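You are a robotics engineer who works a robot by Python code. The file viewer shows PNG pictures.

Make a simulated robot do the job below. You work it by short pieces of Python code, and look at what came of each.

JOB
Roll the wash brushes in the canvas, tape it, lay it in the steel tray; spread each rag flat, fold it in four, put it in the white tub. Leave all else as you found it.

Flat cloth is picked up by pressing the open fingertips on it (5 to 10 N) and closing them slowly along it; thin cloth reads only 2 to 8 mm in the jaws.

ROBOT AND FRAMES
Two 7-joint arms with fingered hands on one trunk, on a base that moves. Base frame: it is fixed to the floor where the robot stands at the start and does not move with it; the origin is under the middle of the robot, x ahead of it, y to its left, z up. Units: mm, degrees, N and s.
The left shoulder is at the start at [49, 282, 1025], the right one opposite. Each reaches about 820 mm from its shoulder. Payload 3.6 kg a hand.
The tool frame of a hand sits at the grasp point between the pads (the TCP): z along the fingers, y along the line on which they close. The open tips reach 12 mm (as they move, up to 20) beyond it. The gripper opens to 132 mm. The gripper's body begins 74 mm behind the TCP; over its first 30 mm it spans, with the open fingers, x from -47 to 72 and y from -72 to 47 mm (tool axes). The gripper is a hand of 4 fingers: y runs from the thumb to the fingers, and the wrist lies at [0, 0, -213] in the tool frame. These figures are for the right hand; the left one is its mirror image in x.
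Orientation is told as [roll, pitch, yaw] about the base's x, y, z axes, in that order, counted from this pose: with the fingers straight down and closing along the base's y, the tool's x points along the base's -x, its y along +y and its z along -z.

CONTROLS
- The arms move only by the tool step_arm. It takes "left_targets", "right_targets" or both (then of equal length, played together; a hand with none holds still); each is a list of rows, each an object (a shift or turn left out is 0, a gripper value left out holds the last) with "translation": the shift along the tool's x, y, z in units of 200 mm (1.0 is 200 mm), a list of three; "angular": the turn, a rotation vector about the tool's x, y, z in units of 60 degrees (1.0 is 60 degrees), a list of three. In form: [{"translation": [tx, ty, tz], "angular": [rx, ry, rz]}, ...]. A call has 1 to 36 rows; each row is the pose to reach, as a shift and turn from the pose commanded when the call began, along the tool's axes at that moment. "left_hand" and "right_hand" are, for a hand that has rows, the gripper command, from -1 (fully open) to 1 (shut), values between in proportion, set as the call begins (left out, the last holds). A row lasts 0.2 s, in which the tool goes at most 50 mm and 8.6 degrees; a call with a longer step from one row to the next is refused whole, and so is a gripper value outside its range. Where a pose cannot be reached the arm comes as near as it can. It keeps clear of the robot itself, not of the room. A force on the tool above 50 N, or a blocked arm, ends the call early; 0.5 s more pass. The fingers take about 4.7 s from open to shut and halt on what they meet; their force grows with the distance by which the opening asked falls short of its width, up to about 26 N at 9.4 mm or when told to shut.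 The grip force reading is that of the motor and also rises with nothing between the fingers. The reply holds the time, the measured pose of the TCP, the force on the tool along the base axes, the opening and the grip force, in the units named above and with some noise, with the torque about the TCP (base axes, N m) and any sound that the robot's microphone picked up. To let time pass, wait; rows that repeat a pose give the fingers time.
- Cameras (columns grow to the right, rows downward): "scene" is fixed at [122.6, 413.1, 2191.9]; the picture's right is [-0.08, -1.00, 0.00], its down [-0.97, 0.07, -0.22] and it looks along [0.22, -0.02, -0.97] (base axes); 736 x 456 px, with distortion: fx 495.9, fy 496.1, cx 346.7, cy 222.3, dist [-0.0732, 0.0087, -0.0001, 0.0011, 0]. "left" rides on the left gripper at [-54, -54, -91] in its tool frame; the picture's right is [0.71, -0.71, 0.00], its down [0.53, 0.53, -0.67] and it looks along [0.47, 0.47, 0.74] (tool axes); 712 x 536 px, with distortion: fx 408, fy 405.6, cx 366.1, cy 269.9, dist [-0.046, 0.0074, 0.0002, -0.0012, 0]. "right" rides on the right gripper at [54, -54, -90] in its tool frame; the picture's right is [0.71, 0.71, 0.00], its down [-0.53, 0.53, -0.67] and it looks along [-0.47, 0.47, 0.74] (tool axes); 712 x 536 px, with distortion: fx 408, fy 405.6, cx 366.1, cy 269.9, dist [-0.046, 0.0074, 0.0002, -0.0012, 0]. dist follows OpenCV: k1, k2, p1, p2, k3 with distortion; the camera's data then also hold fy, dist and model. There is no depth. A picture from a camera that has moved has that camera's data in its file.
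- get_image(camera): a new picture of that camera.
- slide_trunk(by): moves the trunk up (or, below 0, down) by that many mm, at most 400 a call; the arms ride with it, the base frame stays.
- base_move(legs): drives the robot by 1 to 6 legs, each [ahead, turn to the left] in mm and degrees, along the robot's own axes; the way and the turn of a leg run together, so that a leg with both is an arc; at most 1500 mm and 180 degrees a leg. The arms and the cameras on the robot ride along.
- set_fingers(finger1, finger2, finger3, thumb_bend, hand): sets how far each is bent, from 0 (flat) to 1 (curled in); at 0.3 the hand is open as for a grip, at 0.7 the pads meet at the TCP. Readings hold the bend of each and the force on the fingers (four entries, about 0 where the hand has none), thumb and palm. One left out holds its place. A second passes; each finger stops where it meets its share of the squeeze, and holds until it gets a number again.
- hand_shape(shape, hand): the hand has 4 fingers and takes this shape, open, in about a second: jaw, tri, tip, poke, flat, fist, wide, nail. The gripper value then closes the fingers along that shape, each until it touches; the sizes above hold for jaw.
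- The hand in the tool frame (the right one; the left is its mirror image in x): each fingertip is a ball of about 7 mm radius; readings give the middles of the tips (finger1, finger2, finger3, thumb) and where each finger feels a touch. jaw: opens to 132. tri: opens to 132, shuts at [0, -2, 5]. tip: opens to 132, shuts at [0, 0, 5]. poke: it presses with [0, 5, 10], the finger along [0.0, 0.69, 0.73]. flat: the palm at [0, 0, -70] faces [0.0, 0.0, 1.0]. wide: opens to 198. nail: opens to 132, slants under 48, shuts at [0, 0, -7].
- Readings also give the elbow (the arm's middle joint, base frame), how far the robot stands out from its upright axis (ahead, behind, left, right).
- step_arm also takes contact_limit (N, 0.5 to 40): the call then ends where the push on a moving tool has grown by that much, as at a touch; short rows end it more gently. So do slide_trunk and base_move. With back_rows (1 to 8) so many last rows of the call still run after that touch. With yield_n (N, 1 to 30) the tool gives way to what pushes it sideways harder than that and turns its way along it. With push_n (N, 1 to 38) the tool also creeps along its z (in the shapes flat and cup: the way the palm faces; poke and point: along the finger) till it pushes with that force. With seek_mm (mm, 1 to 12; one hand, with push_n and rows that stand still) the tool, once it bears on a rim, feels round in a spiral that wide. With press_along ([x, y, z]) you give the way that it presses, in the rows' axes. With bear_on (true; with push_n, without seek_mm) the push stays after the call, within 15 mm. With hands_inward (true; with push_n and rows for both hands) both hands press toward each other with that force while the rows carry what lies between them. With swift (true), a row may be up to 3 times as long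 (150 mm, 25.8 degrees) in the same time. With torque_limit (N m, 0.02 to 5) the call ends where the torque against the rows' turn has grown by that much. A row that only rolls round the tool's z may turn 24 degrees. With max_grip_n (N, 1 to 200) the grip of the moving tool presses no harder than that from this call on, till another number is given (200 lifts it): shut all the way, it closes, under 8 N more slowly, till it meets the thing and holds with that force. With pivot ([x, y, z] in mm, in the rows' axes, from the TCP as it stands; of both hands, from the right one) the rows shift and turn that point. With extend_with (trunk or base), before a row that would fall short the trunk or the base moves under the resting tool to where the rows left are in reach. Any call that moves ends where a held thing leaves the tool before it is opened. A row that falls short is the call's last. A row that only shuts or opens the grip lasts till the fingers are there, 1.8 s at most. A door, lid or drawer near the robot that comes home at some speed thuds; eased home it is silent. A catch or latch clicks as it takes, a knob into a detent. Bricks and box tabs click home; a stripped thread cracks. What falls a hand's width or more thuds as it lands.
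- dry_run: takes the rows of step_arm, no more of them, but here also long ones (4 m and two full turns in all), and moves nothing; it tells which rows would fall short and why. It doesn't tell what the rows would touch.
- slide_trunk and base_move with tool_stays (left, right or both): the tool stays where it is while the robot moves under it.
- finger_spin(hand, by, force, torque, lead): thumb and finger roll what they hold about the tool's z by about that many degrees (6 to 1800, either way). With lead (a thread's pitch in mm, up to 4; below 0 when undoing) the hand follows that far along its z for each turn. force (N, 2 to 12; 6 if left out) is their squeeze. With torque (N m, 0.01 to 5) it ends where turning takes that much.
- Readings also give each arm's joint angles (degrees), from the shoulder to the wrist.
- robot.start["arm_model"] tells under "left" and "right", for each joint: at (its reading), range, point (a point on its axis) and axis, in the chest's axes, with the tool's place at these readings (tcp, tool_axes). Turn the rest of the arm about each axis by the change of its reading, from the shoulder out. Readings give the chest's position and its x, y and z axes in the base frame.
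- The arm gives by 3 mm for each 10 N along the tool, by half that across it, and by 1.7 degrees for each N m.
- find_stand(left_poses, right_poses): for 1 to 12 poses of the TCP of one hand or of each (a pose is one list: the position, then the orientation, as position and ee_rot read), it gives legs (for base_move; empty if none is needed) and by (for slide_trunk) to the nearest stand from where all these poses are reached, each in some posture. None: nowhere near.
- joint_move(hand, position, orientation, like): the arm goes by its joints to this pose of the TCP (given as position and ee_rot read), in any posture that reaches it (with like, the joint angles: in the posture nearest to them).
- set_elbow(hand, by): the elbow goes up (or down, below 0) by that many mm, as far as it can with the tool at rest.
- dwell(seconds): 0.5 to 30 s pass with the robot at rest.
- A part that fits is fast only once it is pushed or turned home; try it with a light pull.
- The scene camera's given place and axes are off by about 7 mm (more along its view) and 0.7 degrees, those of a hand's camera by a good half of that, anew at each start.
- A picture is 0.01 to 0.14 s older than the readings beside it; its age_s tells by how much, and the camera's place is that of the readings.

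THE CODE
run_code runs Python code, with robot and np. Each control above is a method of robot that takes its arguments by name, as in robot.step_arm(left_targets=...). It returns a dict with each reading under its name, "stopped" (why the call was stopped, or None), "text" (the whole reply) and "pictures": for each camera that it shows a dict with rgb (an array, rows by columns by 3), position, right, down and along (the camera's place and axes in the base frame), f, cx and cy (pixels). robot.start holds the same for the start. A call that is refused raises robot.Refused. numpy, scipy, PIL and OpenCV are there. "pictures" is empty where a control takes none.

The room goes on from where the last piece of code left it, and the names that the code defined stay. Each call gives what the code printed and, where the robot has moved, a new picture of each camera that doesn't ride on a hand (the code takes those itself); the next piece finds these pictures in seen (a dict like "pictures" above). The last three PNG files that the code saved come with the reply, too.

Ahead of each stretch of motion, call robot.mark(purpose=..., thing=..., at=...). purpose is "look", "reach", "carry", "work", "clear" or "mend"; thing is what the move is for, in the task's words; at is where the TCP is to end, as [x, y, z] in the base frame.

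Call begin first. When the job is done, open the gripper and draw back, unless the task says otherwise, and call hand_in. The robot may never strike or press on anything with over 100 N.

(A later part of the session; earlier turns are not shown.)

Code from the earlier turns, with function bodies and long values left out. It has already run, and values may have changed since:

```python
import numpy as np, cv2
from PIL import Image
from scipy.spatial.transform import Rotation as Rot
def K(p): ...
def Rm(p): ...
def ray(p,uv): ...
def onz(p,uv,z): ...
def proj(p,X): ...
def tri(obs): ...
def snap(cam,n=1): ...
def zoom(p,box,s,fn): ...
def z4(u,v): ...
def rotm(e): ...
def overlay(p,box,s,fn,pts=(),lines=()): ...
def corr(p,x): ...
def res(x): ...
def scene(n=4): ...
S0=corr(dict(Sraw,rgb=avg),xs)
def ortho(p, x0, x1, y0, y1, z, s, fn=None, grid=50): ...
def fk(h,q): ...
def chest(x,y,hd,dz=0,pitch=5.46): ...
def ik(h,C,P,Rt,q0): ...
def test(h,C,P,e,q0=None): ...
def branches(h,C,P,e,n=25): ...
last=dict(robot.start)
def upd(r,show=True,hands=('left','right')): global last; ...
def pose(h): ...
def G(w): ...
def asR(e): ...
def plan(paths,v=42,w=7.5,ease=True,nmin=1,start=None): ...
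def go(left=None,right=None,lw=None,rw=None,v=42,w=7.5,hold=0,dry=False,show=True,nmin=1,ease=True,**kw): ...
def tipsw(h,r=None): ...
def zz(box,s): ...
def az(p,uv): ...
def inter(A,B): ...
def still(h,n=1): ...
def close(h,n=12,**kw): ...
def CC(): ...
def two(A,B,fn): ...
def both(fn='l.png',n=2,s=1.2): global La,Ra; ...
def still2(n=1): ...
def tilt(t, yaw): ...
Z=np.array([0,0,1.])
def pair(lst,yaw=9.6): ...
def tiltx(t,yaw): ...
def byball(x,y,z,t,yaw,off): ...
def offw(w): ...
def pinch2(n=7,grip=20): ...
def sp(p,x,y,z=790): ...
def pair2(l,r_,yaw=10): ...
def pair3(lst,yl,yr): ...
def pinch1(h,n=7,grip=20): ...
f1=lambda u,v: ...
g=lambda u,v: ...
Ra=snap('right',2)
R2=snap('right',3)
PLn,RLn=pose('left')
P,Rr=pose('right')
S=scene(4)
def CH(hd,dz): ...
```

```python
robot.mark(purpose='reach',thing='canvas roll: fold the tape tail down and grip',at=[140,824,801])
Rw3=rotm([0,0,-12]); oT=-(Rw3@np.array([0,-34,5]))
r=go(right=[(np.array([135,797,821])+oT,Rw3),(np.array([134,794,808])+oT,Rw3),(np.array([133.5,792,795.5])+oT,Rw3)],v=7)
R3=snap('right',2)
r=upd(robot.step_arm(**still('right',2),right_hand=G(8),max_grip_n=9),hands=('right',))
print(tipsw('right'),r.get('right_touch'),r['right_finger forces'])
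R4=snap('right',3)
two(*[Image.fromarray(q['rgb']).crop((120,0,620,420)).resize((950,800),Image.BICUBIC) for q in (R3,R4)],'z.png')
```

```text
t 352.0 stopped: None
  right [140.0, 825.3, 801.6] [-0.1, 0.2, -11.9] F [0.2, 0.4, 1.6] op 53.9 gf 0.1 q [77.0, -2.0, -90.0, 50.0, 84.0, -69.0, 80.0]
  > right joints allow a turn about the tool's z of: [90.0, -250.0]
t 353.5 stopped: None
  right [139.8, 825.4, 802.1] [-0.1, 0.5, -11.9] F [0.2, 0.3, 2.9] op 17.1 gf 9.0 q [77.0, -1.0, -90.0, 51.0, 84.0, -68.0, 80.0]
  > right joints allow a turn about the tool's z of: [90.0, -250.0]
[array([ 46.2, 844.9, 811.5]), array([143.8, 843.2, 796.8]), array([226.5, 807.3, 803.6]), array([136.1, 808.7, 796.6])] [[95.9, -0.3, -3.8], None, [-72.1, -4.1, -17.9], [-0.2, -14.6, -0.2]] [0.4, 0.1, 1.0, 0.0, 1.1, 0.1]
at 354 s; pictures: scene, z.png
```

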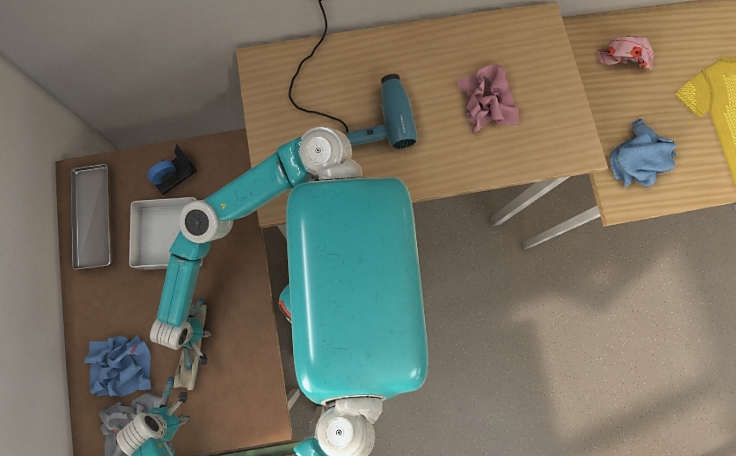

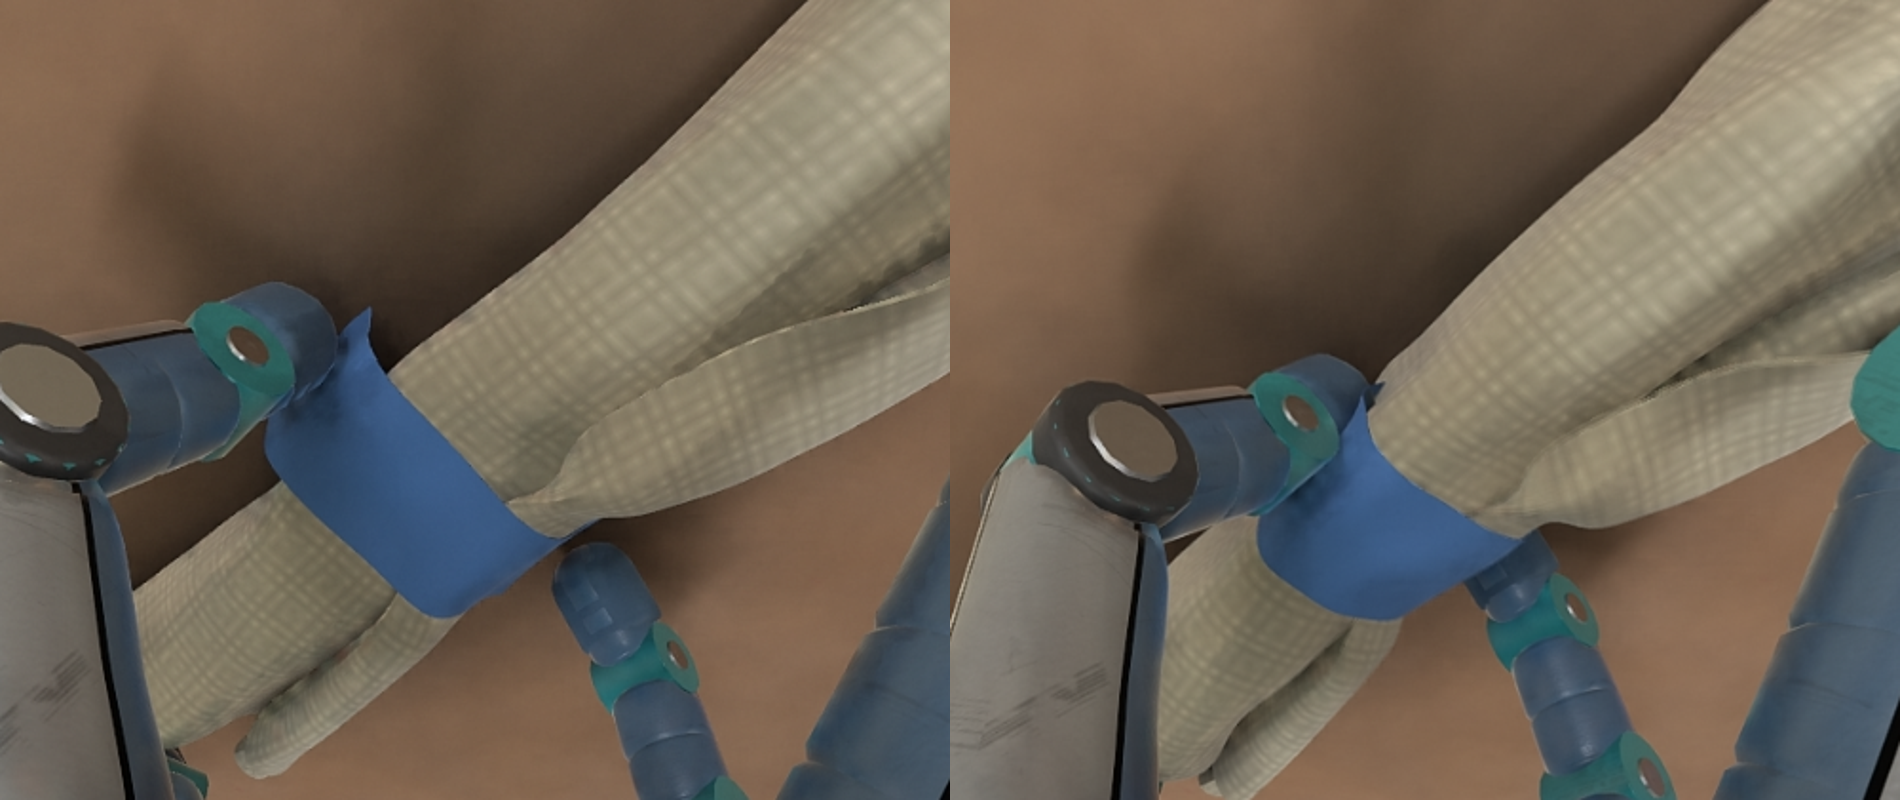

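```python
robot.mark(purpose='carry',thing='canvas roll to the steel tray',at=[520,1135,806])
P,Rr=pose('right')
r=go(right=[(P+Z*36,None)],v=8,hold=2)
print(r.get('right_mean force'),r['right_wrist_torque'],r.get('right_touch'))
R4=snap('right',3); S=scene(3)
two(Image.fromarray(R4['rgb']).resize((1068,804),Image.BICUBIC),ortho(S,-40,260,720,920,830,3,grid=20),'z.png')
```

```text
t 355.4 stopped: None
  right [140.4, 825.3, 837.4] [0.0, 0.0, -11.9] F [-0.1, 0.2, -0.6] op 13.6 gf 9.2 q [81.0, 2.0, -90.0, 57.0, 86.0, -71.0, 83.0]
  > right joints allow a turn about the tool's z of: [90.0, -250.0]
[-0.03, 0.16, -0.56] [-0.04, -0.02, -0.01] [[86.0, -2.2, 4.1], [0.3, 5.9, 8.9], [-68.3, -3.1, -18.8], [-0.3, -14.8, -2.1]]
at 356 s; pictures: scene, z.png
```

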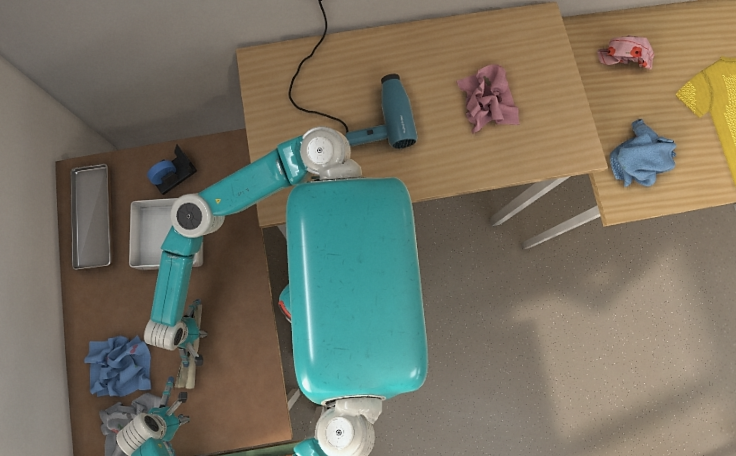

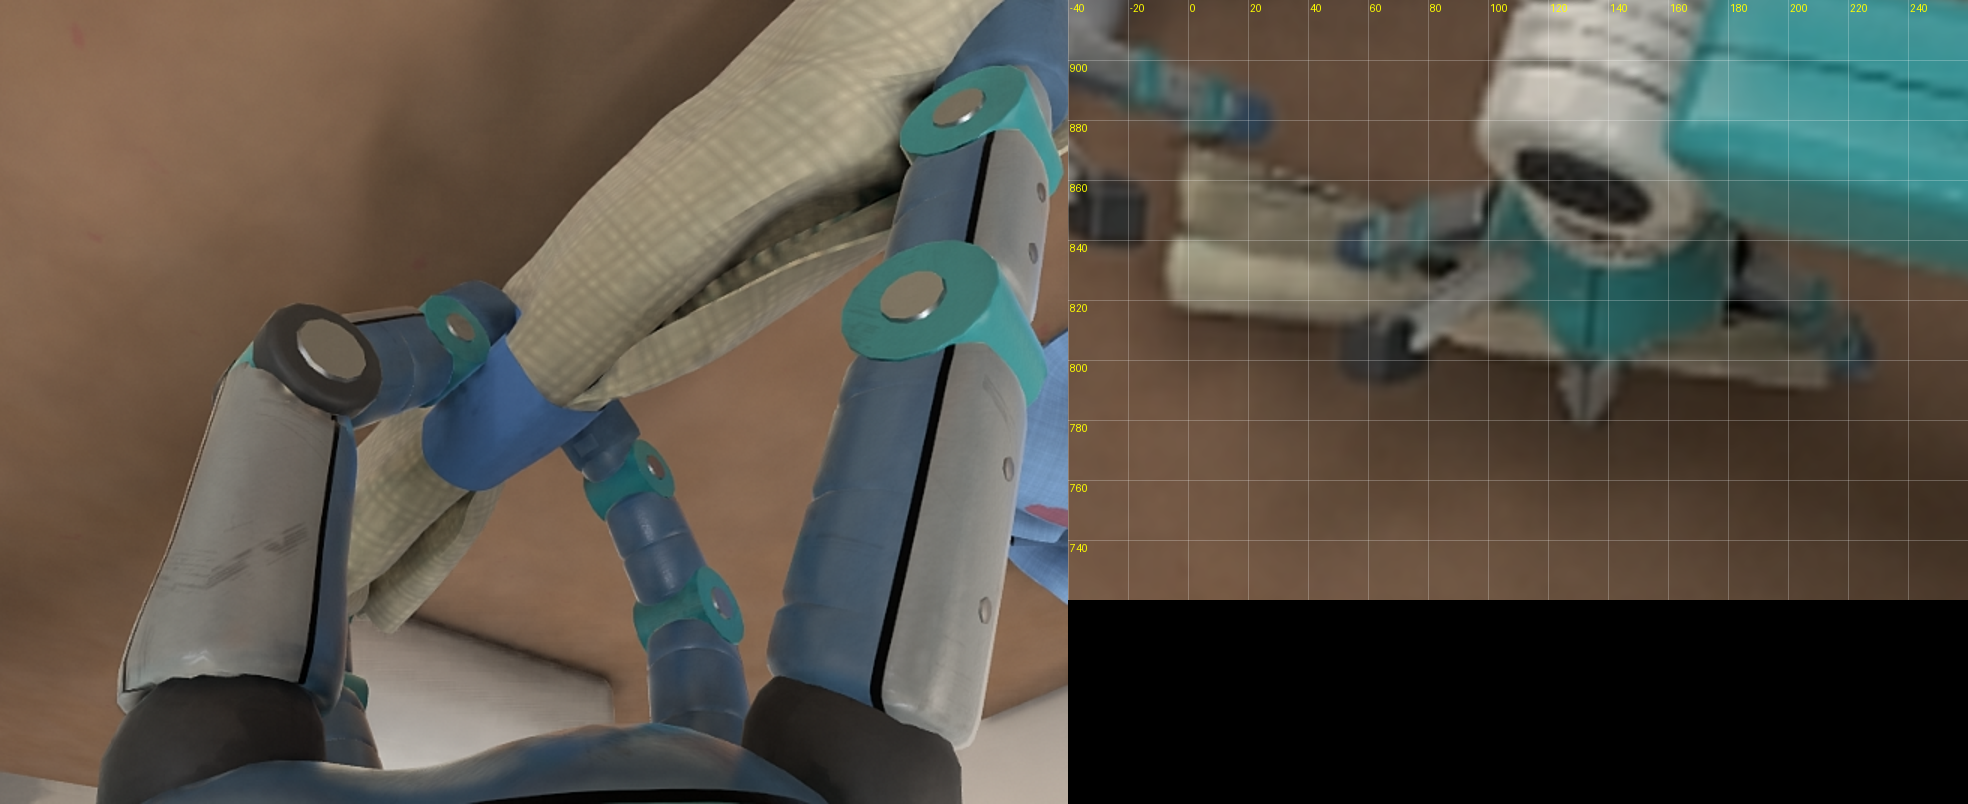

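```python
PLn,RLn=pose('left')
r=go(right=[([160,835,900],[0,0,-9]),([250,880,935],[6,0,-3]),([330,915,940],[10,0,0])],left=[([-60,850,900],None),([-45,830,925],None),([-30,810,940],None)],v=32)
r=upd(robot.base_move(legs=[[0,24]],tool_stays='both'))
print(last['robot x, y, heading'],last['chest position'])
r=go(right=[([450,1050,925],tiltx(-15,1)),([518,1128,880],tiltx(-17,1)),([518,1135,812],tiltx(-17,1))],dry=True)
```

```text
t 360.6 stopped: None
  left [-29.7, 809.6, 939.9] [-0.2, -0.1, -0.1] F [-0.1, -0.4, -0.1] op 23.8 gf 0.1 q [86.0, 60.0, -95.0, 109.0, -89.0, 68.0, -114.0]
  right [330.6, 914.2, 939.1] [10.1, 0.2, -0.1] F [0.2, 0.3, -0.4] op 13.6 gf 9.1 q [86.0, 38.0, -88.0, 84.0, 84.0, -70.0, 66.0]
  > left joints allow a turn about the tool's z of: [50.0, -280.0]
  > right joints allow a turn about the tool's z of: [110.0, -230.0]
t 365.1 stopped: None
  left [-27.4, 806.7, 939.7] [0.2, -0.3, -0.2] F [-0.3, -0.2, 0.2] op 23.8 gf 0.1 q [89.0, 29.0, -90.0, 80.0, -85.0, 73.0, -136.0]
  right [333.3, 909.9, 939.3] [9.8, 0.1, -0.1] F [0.2, 0.4, -0.5] op 13.6 gf 9.5 q [79.0, 71.0, -90.0, 116.0, 77.0, -68.0, 88.0]
[225.1, 384.2, 113.6] [224.0, 388.2, 1209.8]
rows 10 every row is in reach
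right fingertips at the last pose, as now bent (base frame): [[432.0, 1133.0, 813.0], [518.0, 1146.0, 811.0], [598.0, 1136.0, 811.0], [518.0, 1121.0, 802.0]]
at 365 s; pictures: scene
```

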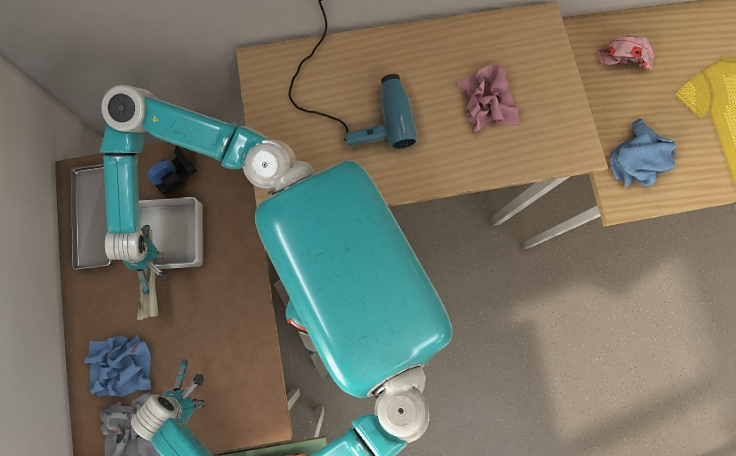

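```python
r=go(right=[([450,1050,930],tiltx(-15,1)),([518,1128,872],tiltx(-17,1))],v=30)
R4=snap('right',3); S=scene(3)
two(Image.fromarray(R4['rgb']).resize((1068,804),Image.BICUBIC),ortho(S,320,700,1000,1260,812,2.4,grid=20),'z.png')
ortho(R4,320,700,1000,1260,812,3,'o.png',grid=20)
```

```text
t 369.6 stopped: None
  right [517.7, 1128.0, 871.5] [17.1, -0.1, 1.0] F [0.2, 0.6, -0.3] op 13.6 gf 6.1 q [65.0, 68.0, -87.0, 59.0, 94.0, -50.0, 29.0]
  > right joints allow a turn about the tool's z of: [140.0, -200.0]
at 370 s; pictures: scene, z.png, o.png
```

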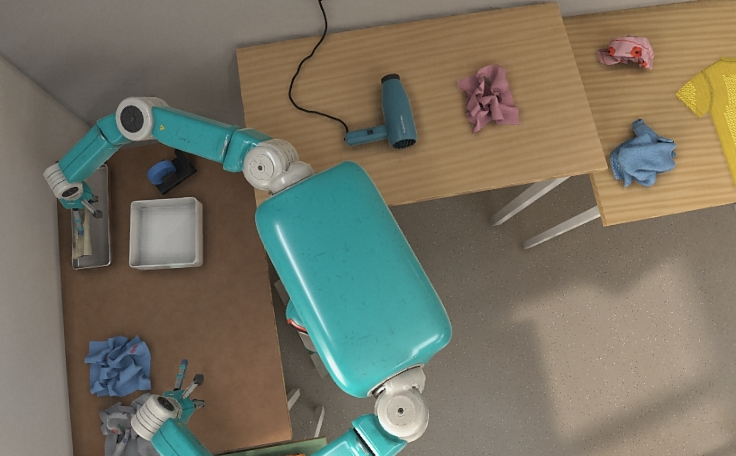

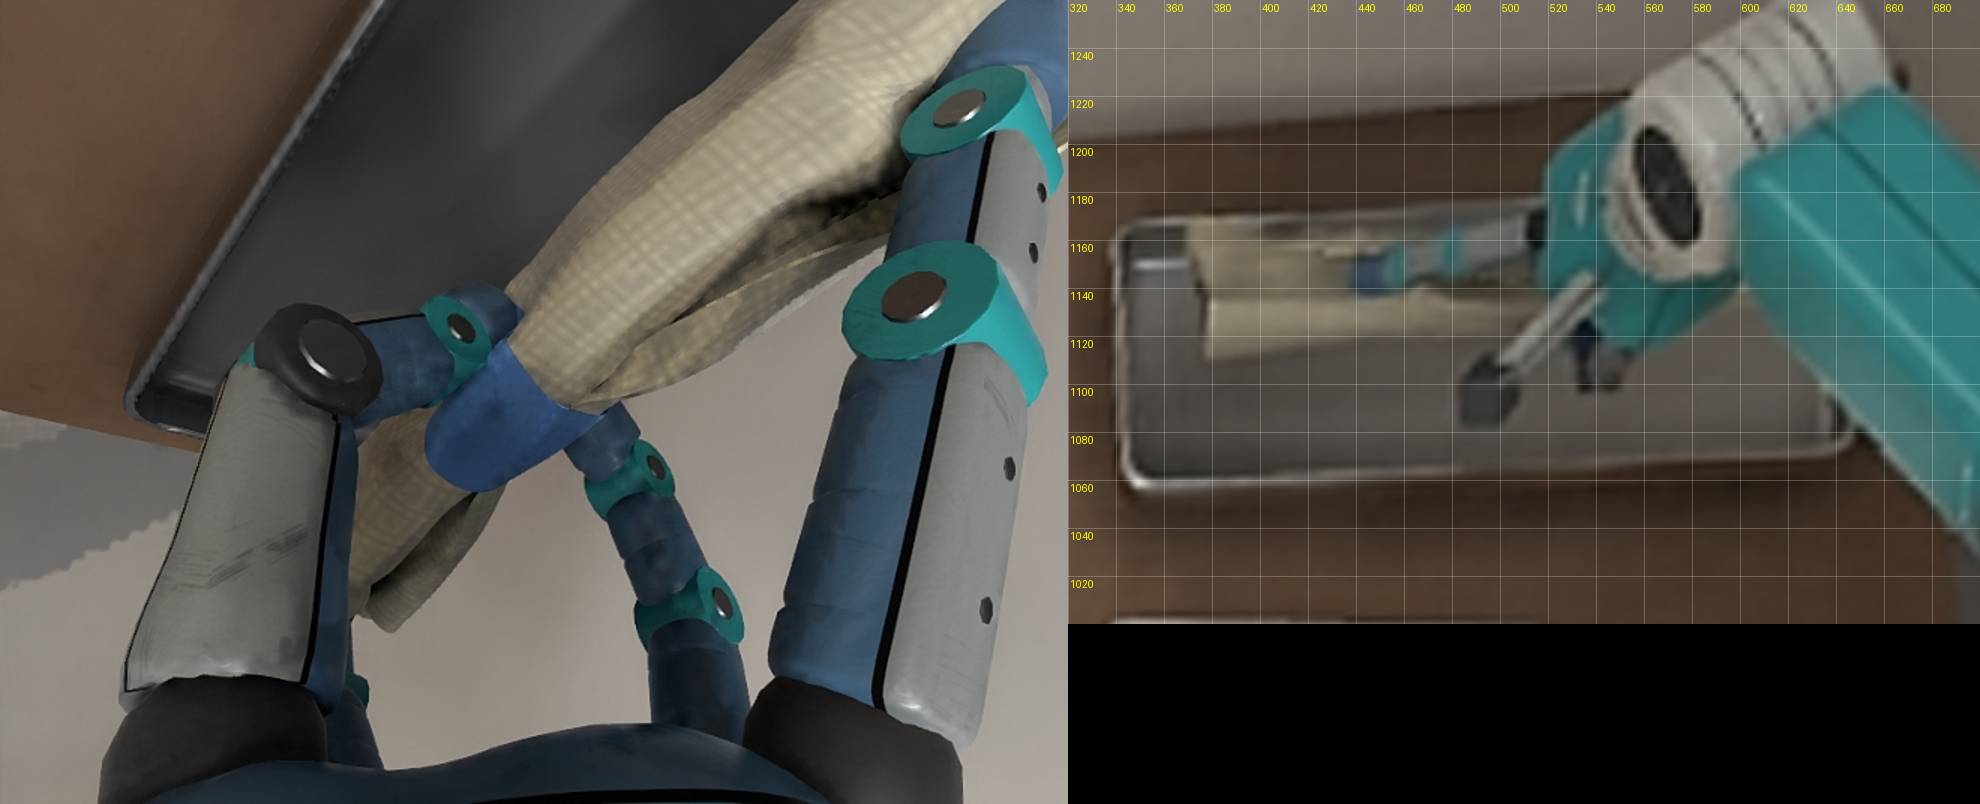

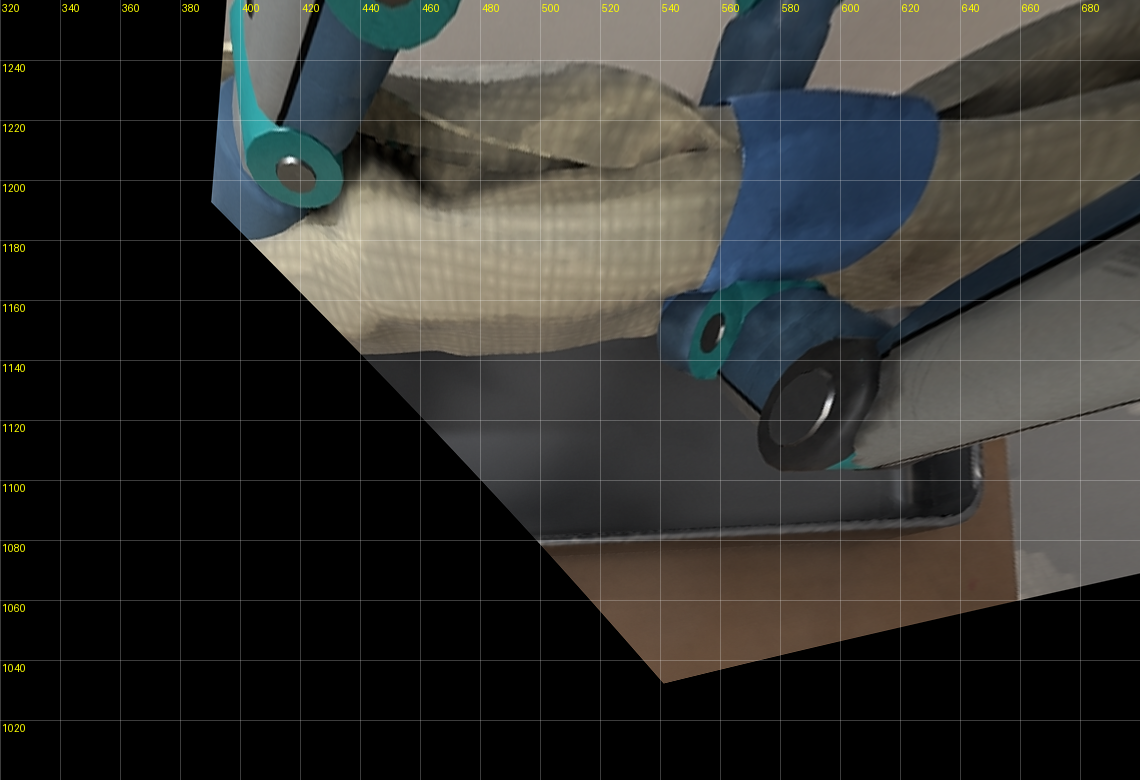

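```python
r=go(right=[([522,1136,832],tiltx(-15,1))],v=16)
r=go(right=[([522,1137,804],tiltx(-14,1))],v=5,ease=False,contact_limit=3)
print(tipsw('right'))
R4=snap('right',3); S=scene(3)
two(Image.fromarray(R4['rgb']).resize((1068,804),Image.BICUBIC),ortho(S,320,700,1000,1260,800,2.4,grid=20),'z.png')
```

```text
t 371.0 stopped: None
  right [522.6, 1135.6, 832.3] [15.1, -0.1, 1.0] F [0.2, 0.3, -0.3] op 13.3 gf 6.7 q [61.0, 60.0, -84.0, 45.0, 98.0, -50.0, 20.0]
  > right joints allow a turn about the tool's z of: [150.0, -190.0]
t 372.4 stopped: stopped in row 4 (right hand): the force on the tool changed by as much as was asked; the commanded pose now lies on the row's line, as far along as the tool got
  right [521.8, 1136.1, 822.7] [14.5, 0.4, 1.1] F [0.1, 0.2, 0.8] op 12.9 gf 5.1 q [60.0, 58.0, -83.0, 41.0, 100.0, -51.0, 17.0]
  > right joints allow a turn about the tool's z of: [160.0, -190.0]
  > stopped in row 4 (right hand): the force on the tool changed by as much as was asked; the commanded pose now lies on the row's line, as far along as the tool got
[array([ 436.3, 1134.4,  824.9]), array([ 521.8, 1147.3,  821.9]), array([ 603.1, 1138.8,  821.3]), array([ 522.4, 1122.3,  812.9])]
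at 373 s; pictures: scene, z.png
```

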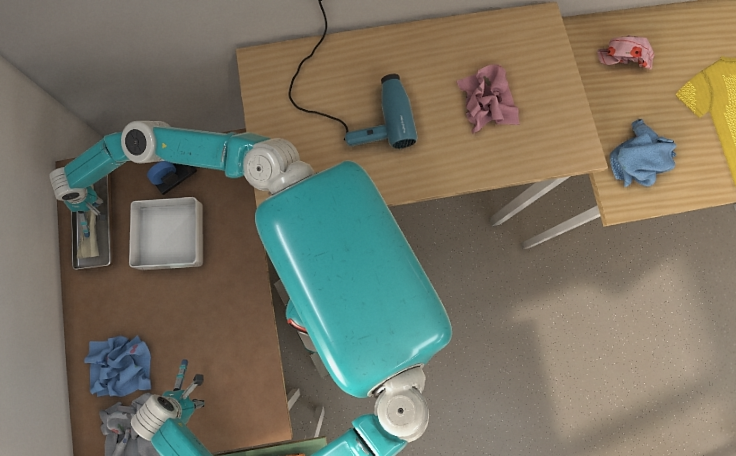

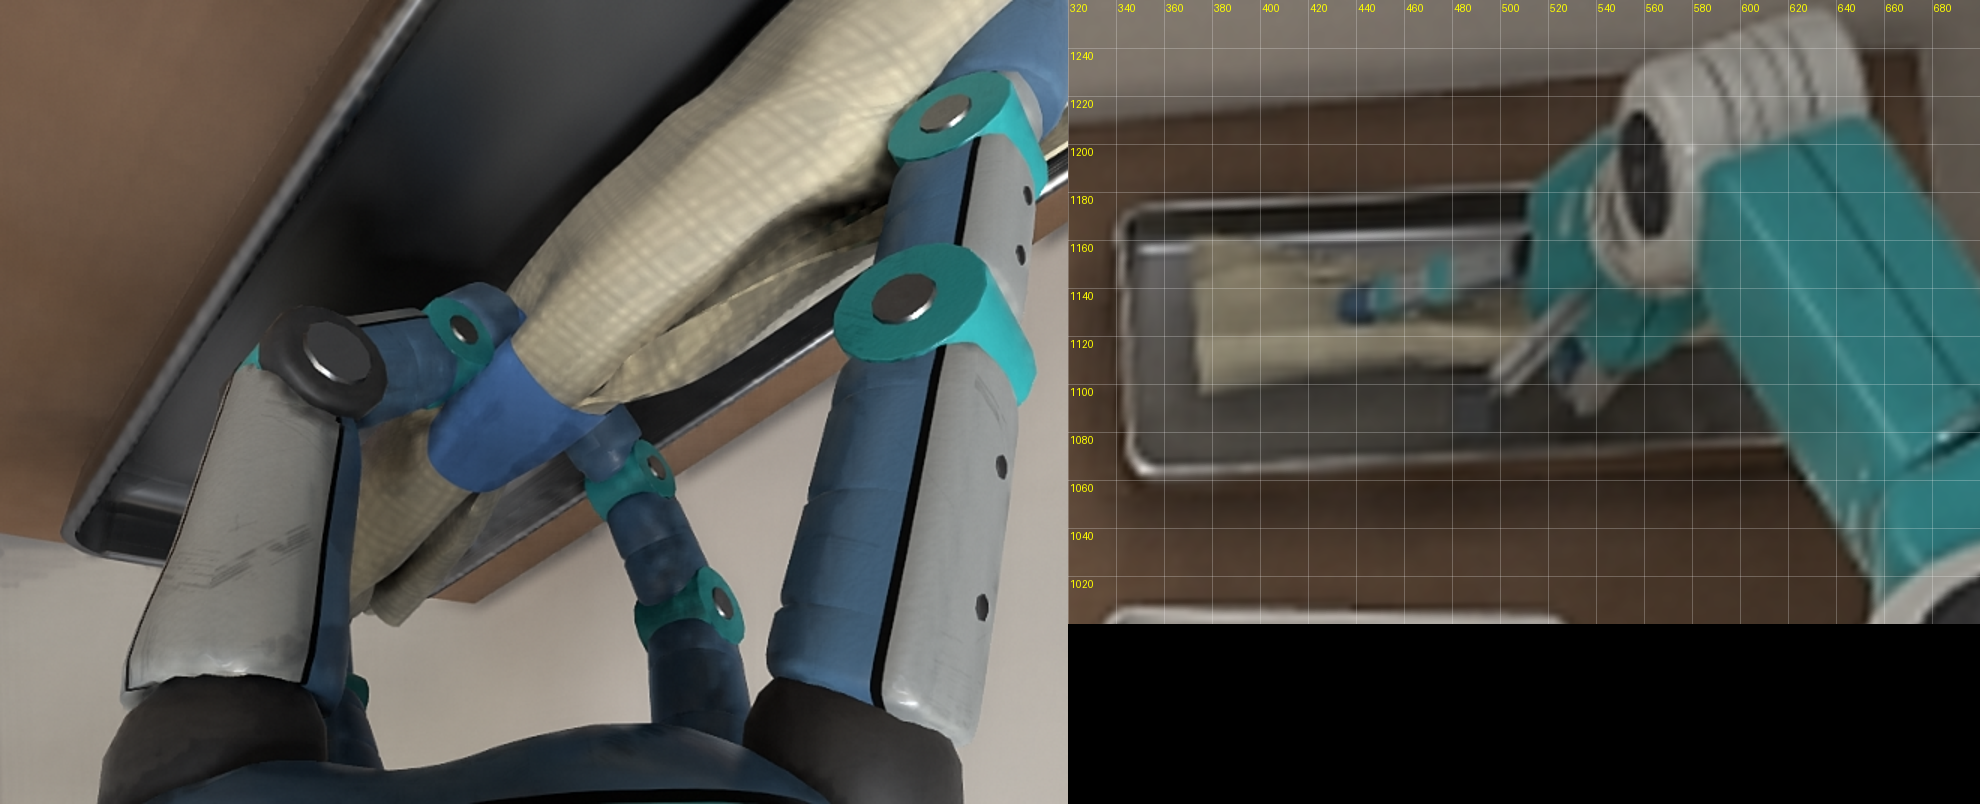

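```python
r=go(right=[([522,1136,810],[14,6,1])],v=4,w=2.5,ease=False,contact_limit=4)
robot.mark(purpose='clear',thing='canvas roll: let go in the tray',at=[430,960,960])
r=upd(robot.step_arm(**still('right',1),right_hand=G(38)),hands=('right',))
P,Rr=pose('right')
r=go(right=[(P-Rr[:,2]*30,None),([505,1095,885],[14,2,1])],v=16)
R4=snap('right',3); S=scene(3)
two(Image.fromarray(R4['rgb']).resize((1068,804),Image.BICUBIC),ortho(S,320,700,1000,1260,800,2.4,grid=20),'z.png')
```

```text
t 374.2 stopped: stopped in row 4 (right hand): the force on the tool changed by as much as was asked; the commanded pose now lies on the row's line, as far along as the tool got
  right [522.1, 1135.8, 814.5] [13.9, 4.6, 1.0] F [0.3, 0.5, 1.3] op 12.2 gf 5.0 q [58.0, 56.0, -79.0, 35.0, 104.0, -51.0, 10.0]
  > right joints allow a turn about the tool's z of: [160.0, -180.0]
  > stopped in row 4 (right hand): the force on the tool changed by as much as was asked; the commanded pose now lies on the row's line, as far along as the tool got
t 375.6 stopped: None
  right [522.2, 1136.2, 813.7] [13.9, 4.3, 1.0] F [-0.1, 0.4, -0.2] op 38.8 gf 0.1 q [58.0, 56.0, -79.0, 35.0, 104.0, -51.0, 10.0]
  > right joints allow a turn about the tool's z of: [160.0, -180.0]
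t 377.5 stopped: None
  right [505.0, 1094.9, 884.8] [14.3, 2.2, 0.9] F [0.0, 0.3, 0.1] op 38.8 gf 0.0 q [63.0, 73.0, -83.0, 70.0, 92.0, -53.0, 34.0]
  > right joints allow a turn about the tool's z of: [140.0, -200.0]
at 378 s; pictures: scene, z.png
```

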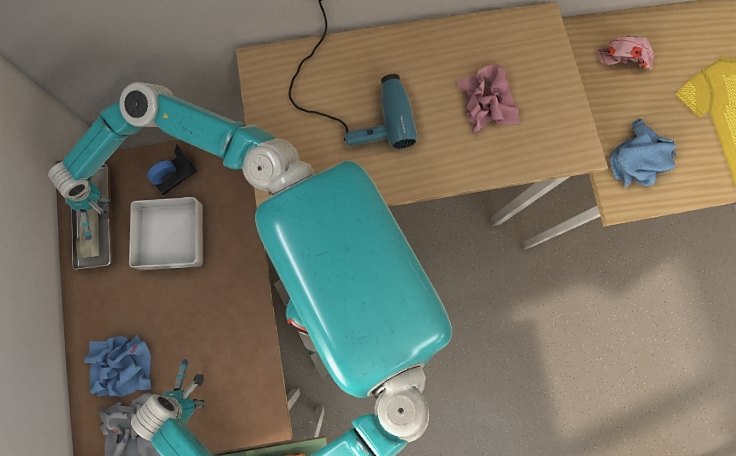

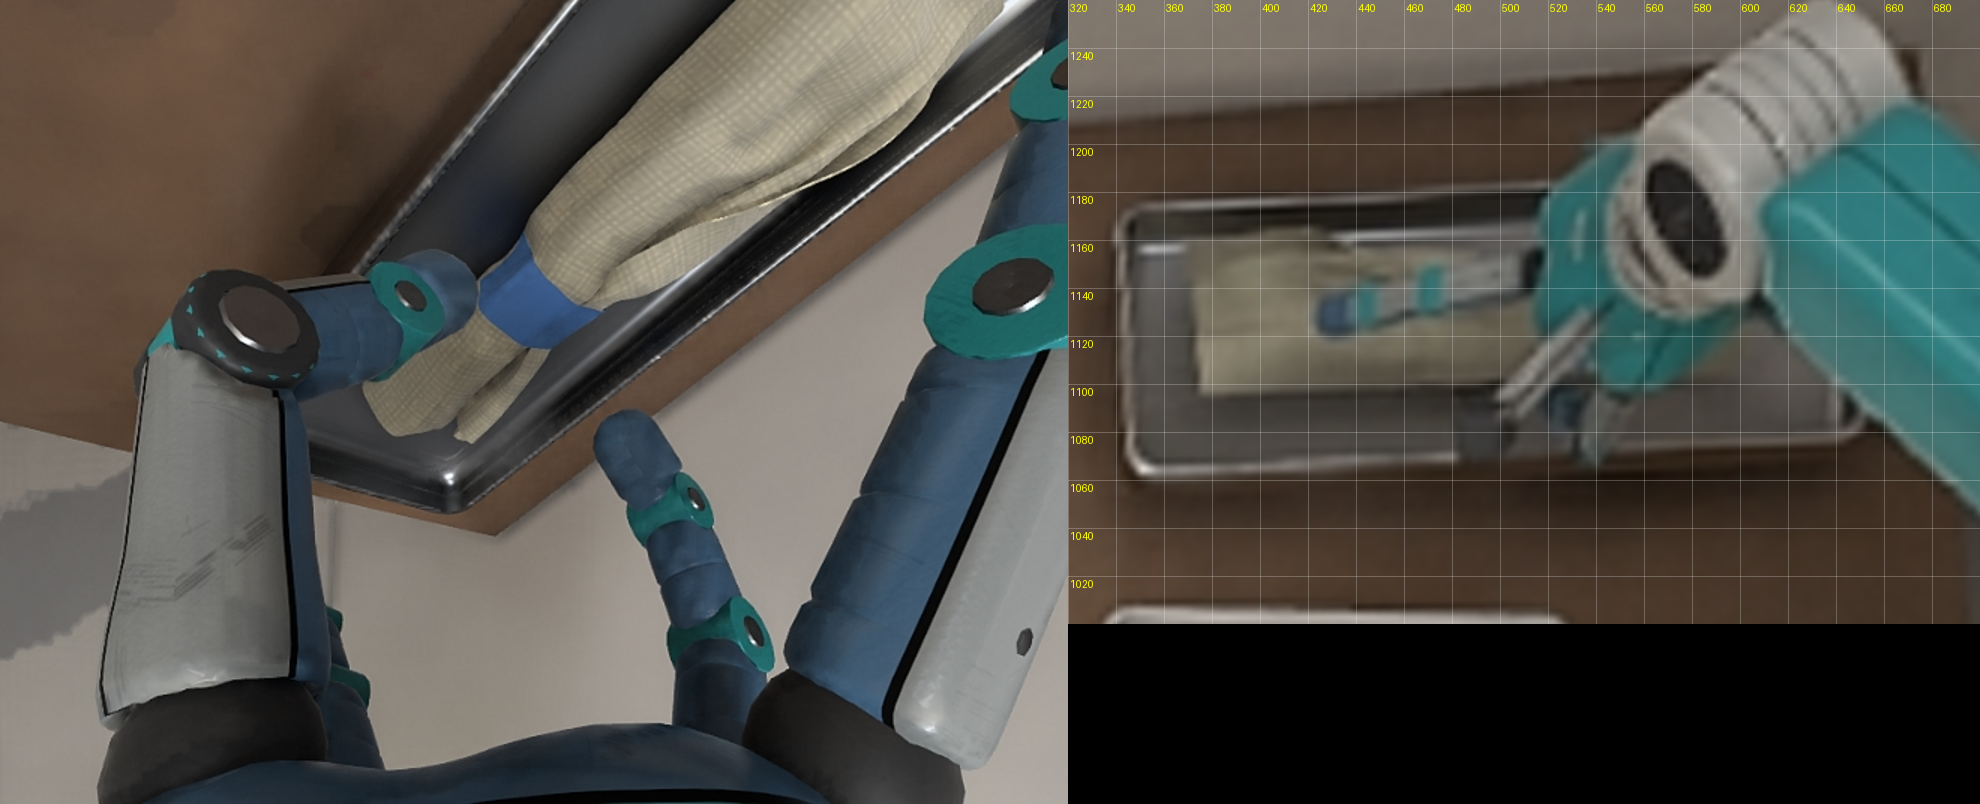

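```python
r=go(right=[([470,1020,940],[10,0,2]),([350,820,950],[0,0,4])],rw=28,v=38)
robot.mark(purpose='reach',thing='blue rag',at=[9,973,830])
r=upd(robot.base_move(legs=[[25,0],[0,-23.2]],tool_stays='both'))
print(last['robot x, y, heading'],last['chest position'])
S=scene(6)
two(ortho(S,320,700,1000,1260,795,2.6,grid=20),ortho(S,-200,200,880,1180,790,2.6,grid=20),'z.png')
```

```text
t 379.9 stopped: None
  right [349.8, 819.8, 951.0] [0.1, -0.2, 4.2] F [-0.2, 0.0, 0.1] op 29.0 gf 0.1 q [75.0, 76.0, -84.0, 129.0, 85.0, -73.0, 88.0]
  > right joints allow a turn about the tool's z of: [80.0, -260.0]
t 384.8 stopped: None
  left [-33.1, 803.1, 940.0] [0.1, -0.2, 0.6] F [0.1, -0.3, 0.3] op 23.8 gf 0.1 q [86.0, 60.0, -94.0, 116.0, -91.0, 68.0, -108.0]
  right [344.4, 821.2, 950.6] [-0.4, 0.0, 4.8] F [-0.3, 0.3, -0.1] op 29.0 gf 0.1 q [82.0, 50.0, -83.0, 110.0, 88.0, -78.0, 73.0]
[193.3, 408.0, 90.9] [193.5, 409.3, 1205.8]
at 385 s; pictures: scene
```

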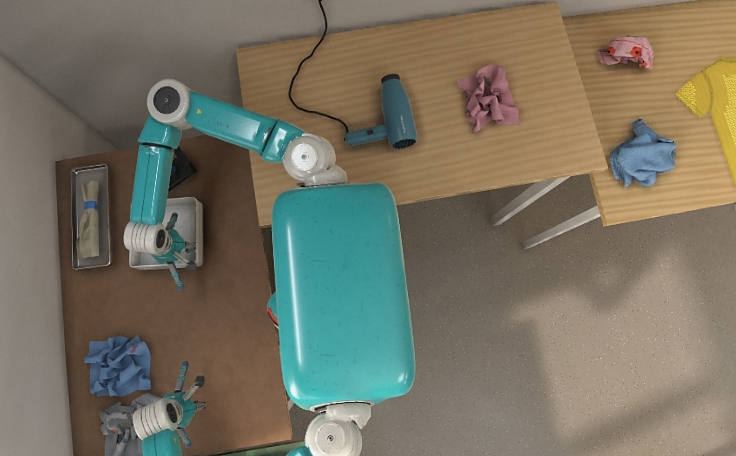

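```python
S=scene(3)
ortho(S,-300,760,540,1260,782,1.2,'o1.png',50)
both('b.png')
print(pose('left'),pose('right'))
```

```text
(array([-33.1, 803.1, 940. ]), array([[-1., -0.,  0.],
       [-0.,  1.,  0.],
       [-0.,  0., -1.]])) (array([344.4, 821.2, 950.6]), array([[-1. , -0.1,  0. ],
       [-0.1,  1. , -0. ],
       [ 0. , -0. , -1. ]]))
at 385 s; pictures: o1.png, b.png
```

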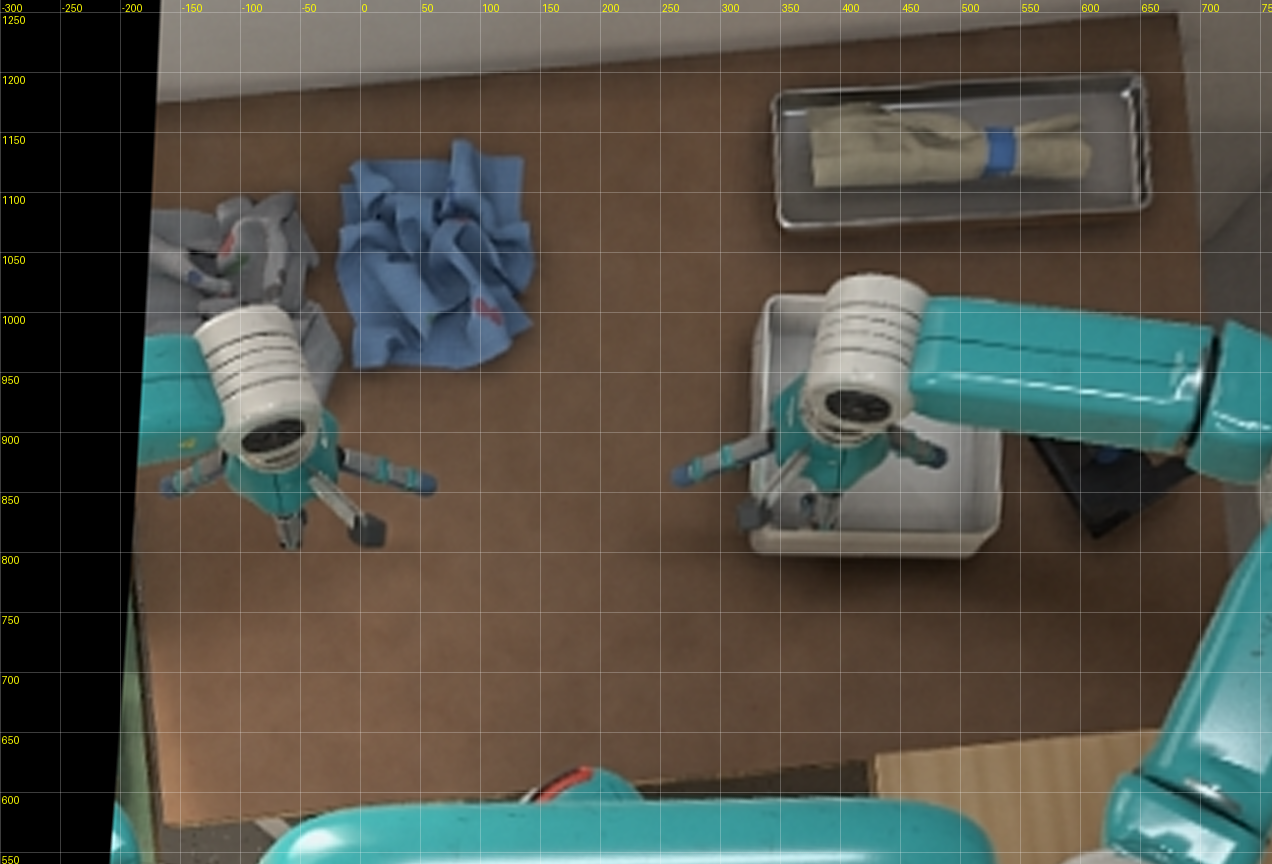

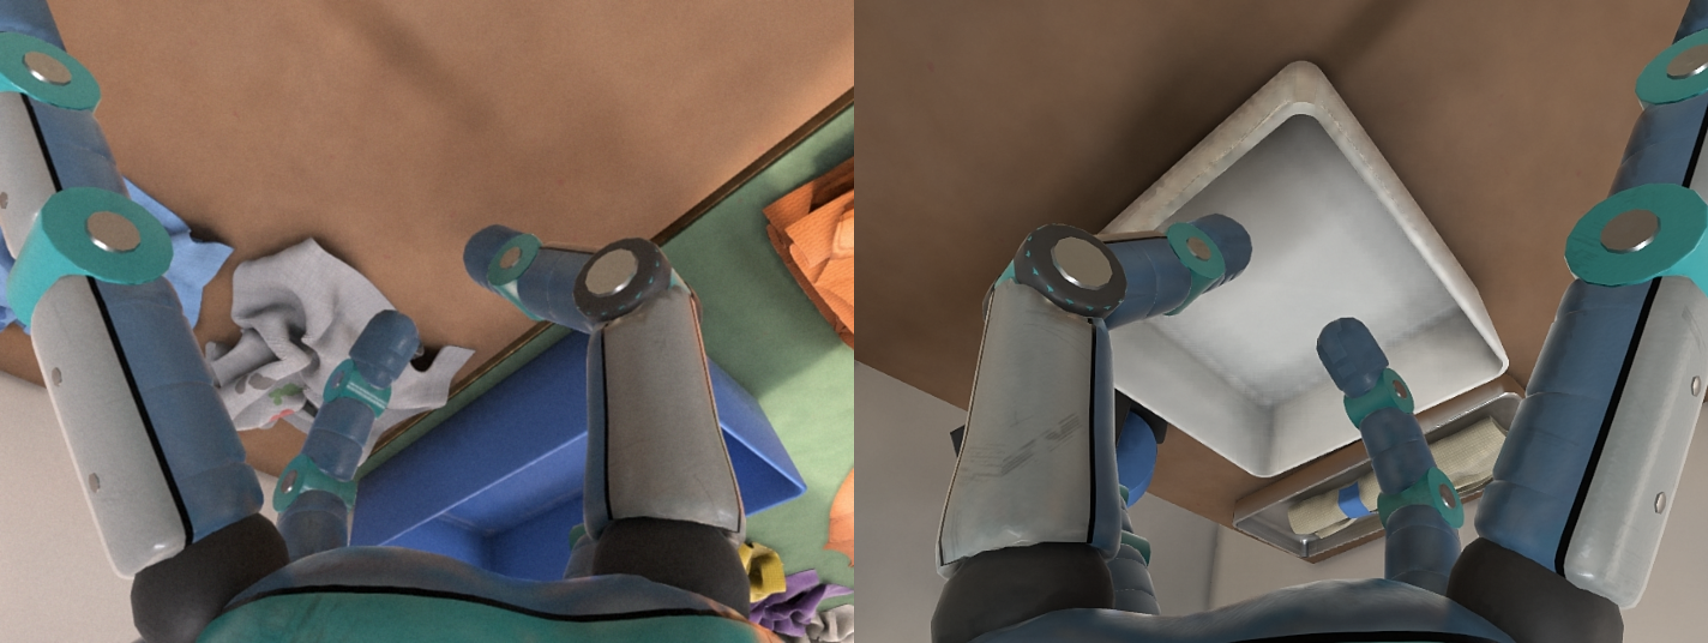

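```python
Image.fromarray(S0['rgb']).resize((1472,912),Image.BICUBIC).save('s0.png')
Image.fromarray(S['rgb']).resize((1472,912),Image.BICUBIC).save('s.png')
ortho(S,-180,220,880,1180,785,3.5,'o1.png',50)
print(last.keys()); print(last['text'])
```

```text
dict_keys(['stopped', 'text', 'time', 'left_position', 'left_ee_rot', 'left_wrist_force', 'left_wrist_torque', 'left_opening', 'left_gripper_force', 'left_shape', 'left_bend', 'left_finger forces', 'left_fingertips', 'left_joint angles', 'left_elbow', 'right_position', 'right_ee_rot', 'right_wrist_force', 'right_wrist_torque', 'right_opening', 'right_gripper_force', 'right_shape', 'right_bend', 'right_finger forces', 'right_fingertips', 'right_joint angles', 'right_elbow', 'trunk travel left (down, up)', 'robot x, y, heading', 'stands out', 'chest position', 'chest axes', 'pictures', 'arm_model', "left joints allow a turn about the tool's z of", 'left_touch', 'stopped in row 6 (left hand)', 'left_mean force', 'right_mean force', 'stopped in row 5 (left hand)', "right joints allow a turn about the tool's z of", 'right_touch', 'stopped in row 7 (left hand)', 'right hand out of reach, approached as far as the arm can', 'stopped in row 6 (right hand)', 'stopped in row 4 (right hand)'])
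time: 384.8
left_position: [-33.1, 803.1, 940.0]
left_ee_rot: [0.1, -0.2, 0.6]
left_wrist_force: [0.1, -0.3, 0.3]
left_wrist_torque: [0.06, 0.02, -0.01]
left_opening: 23.8
left_gripper_force: 0.1
left_shape: tip
left_bend: [0.05, 0.63, 0.09, 0.63]
left_finger forces: [0.1, 0.0, 0.1, 0.0, 0.0, 0.0]
left_fingertips: [[-95.7, 0.6, -8.9], [0.1, 18.1, 5.3], [91.8, -0.4, -6.1], [-0.4, -17.7, 5.5]]
left_joint angles: [85.9, 60.5, -93.7, 116.1, -91.2, 68.5, -108.2]
left_elbow: [-279.0, 686.9, 1259.0]
right_position: [344.4, 821.2, 950.6]
right_ee_rot: [-0.4, 0.0, 4.8]
right_wrist_force: [-0.3, 0.3, -0.1]
right_wrist_torque: [-0.05, -0.05, 0.0]
right_opening: 29.0
right_gripper_force: 0.1
right_shape: tip
right_bend: [0.06, 0.61, 0.08, 0.61]
right_finger forces: [0.1, 0.0, 0.0, 0.1, 0.0, 0.1]
right_fingertips: [[93.6, 0.3, -8.6], [-0.1, 20.9, 6.6], [-92.7, -0.2, -5.6], [-0.3, -21.3, 5.5]]
right_joint angles: [81.9, 49.6, -83.1, 109.7, 88.0, -77.8, 72.7]
right_elbow: [612.2, 732.0, 1228.1]
trunk travel left (down, up): [-483.0, 193.0]
robot x, y, heading: [193.3, 408.0, 90.9]
stands out: [470.0, 260.0, 540.0, 490.0]
chest position: [193.5, 409.3, 1205.8]
chest axes: [[-0.017, 0.9998, -0.0142], [-0.9999, -0.017, 0.0001], [-0.0002, 0.0142, 0.9999]]
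at 385 s; pictures: s0.png, s.png, o1.png
```

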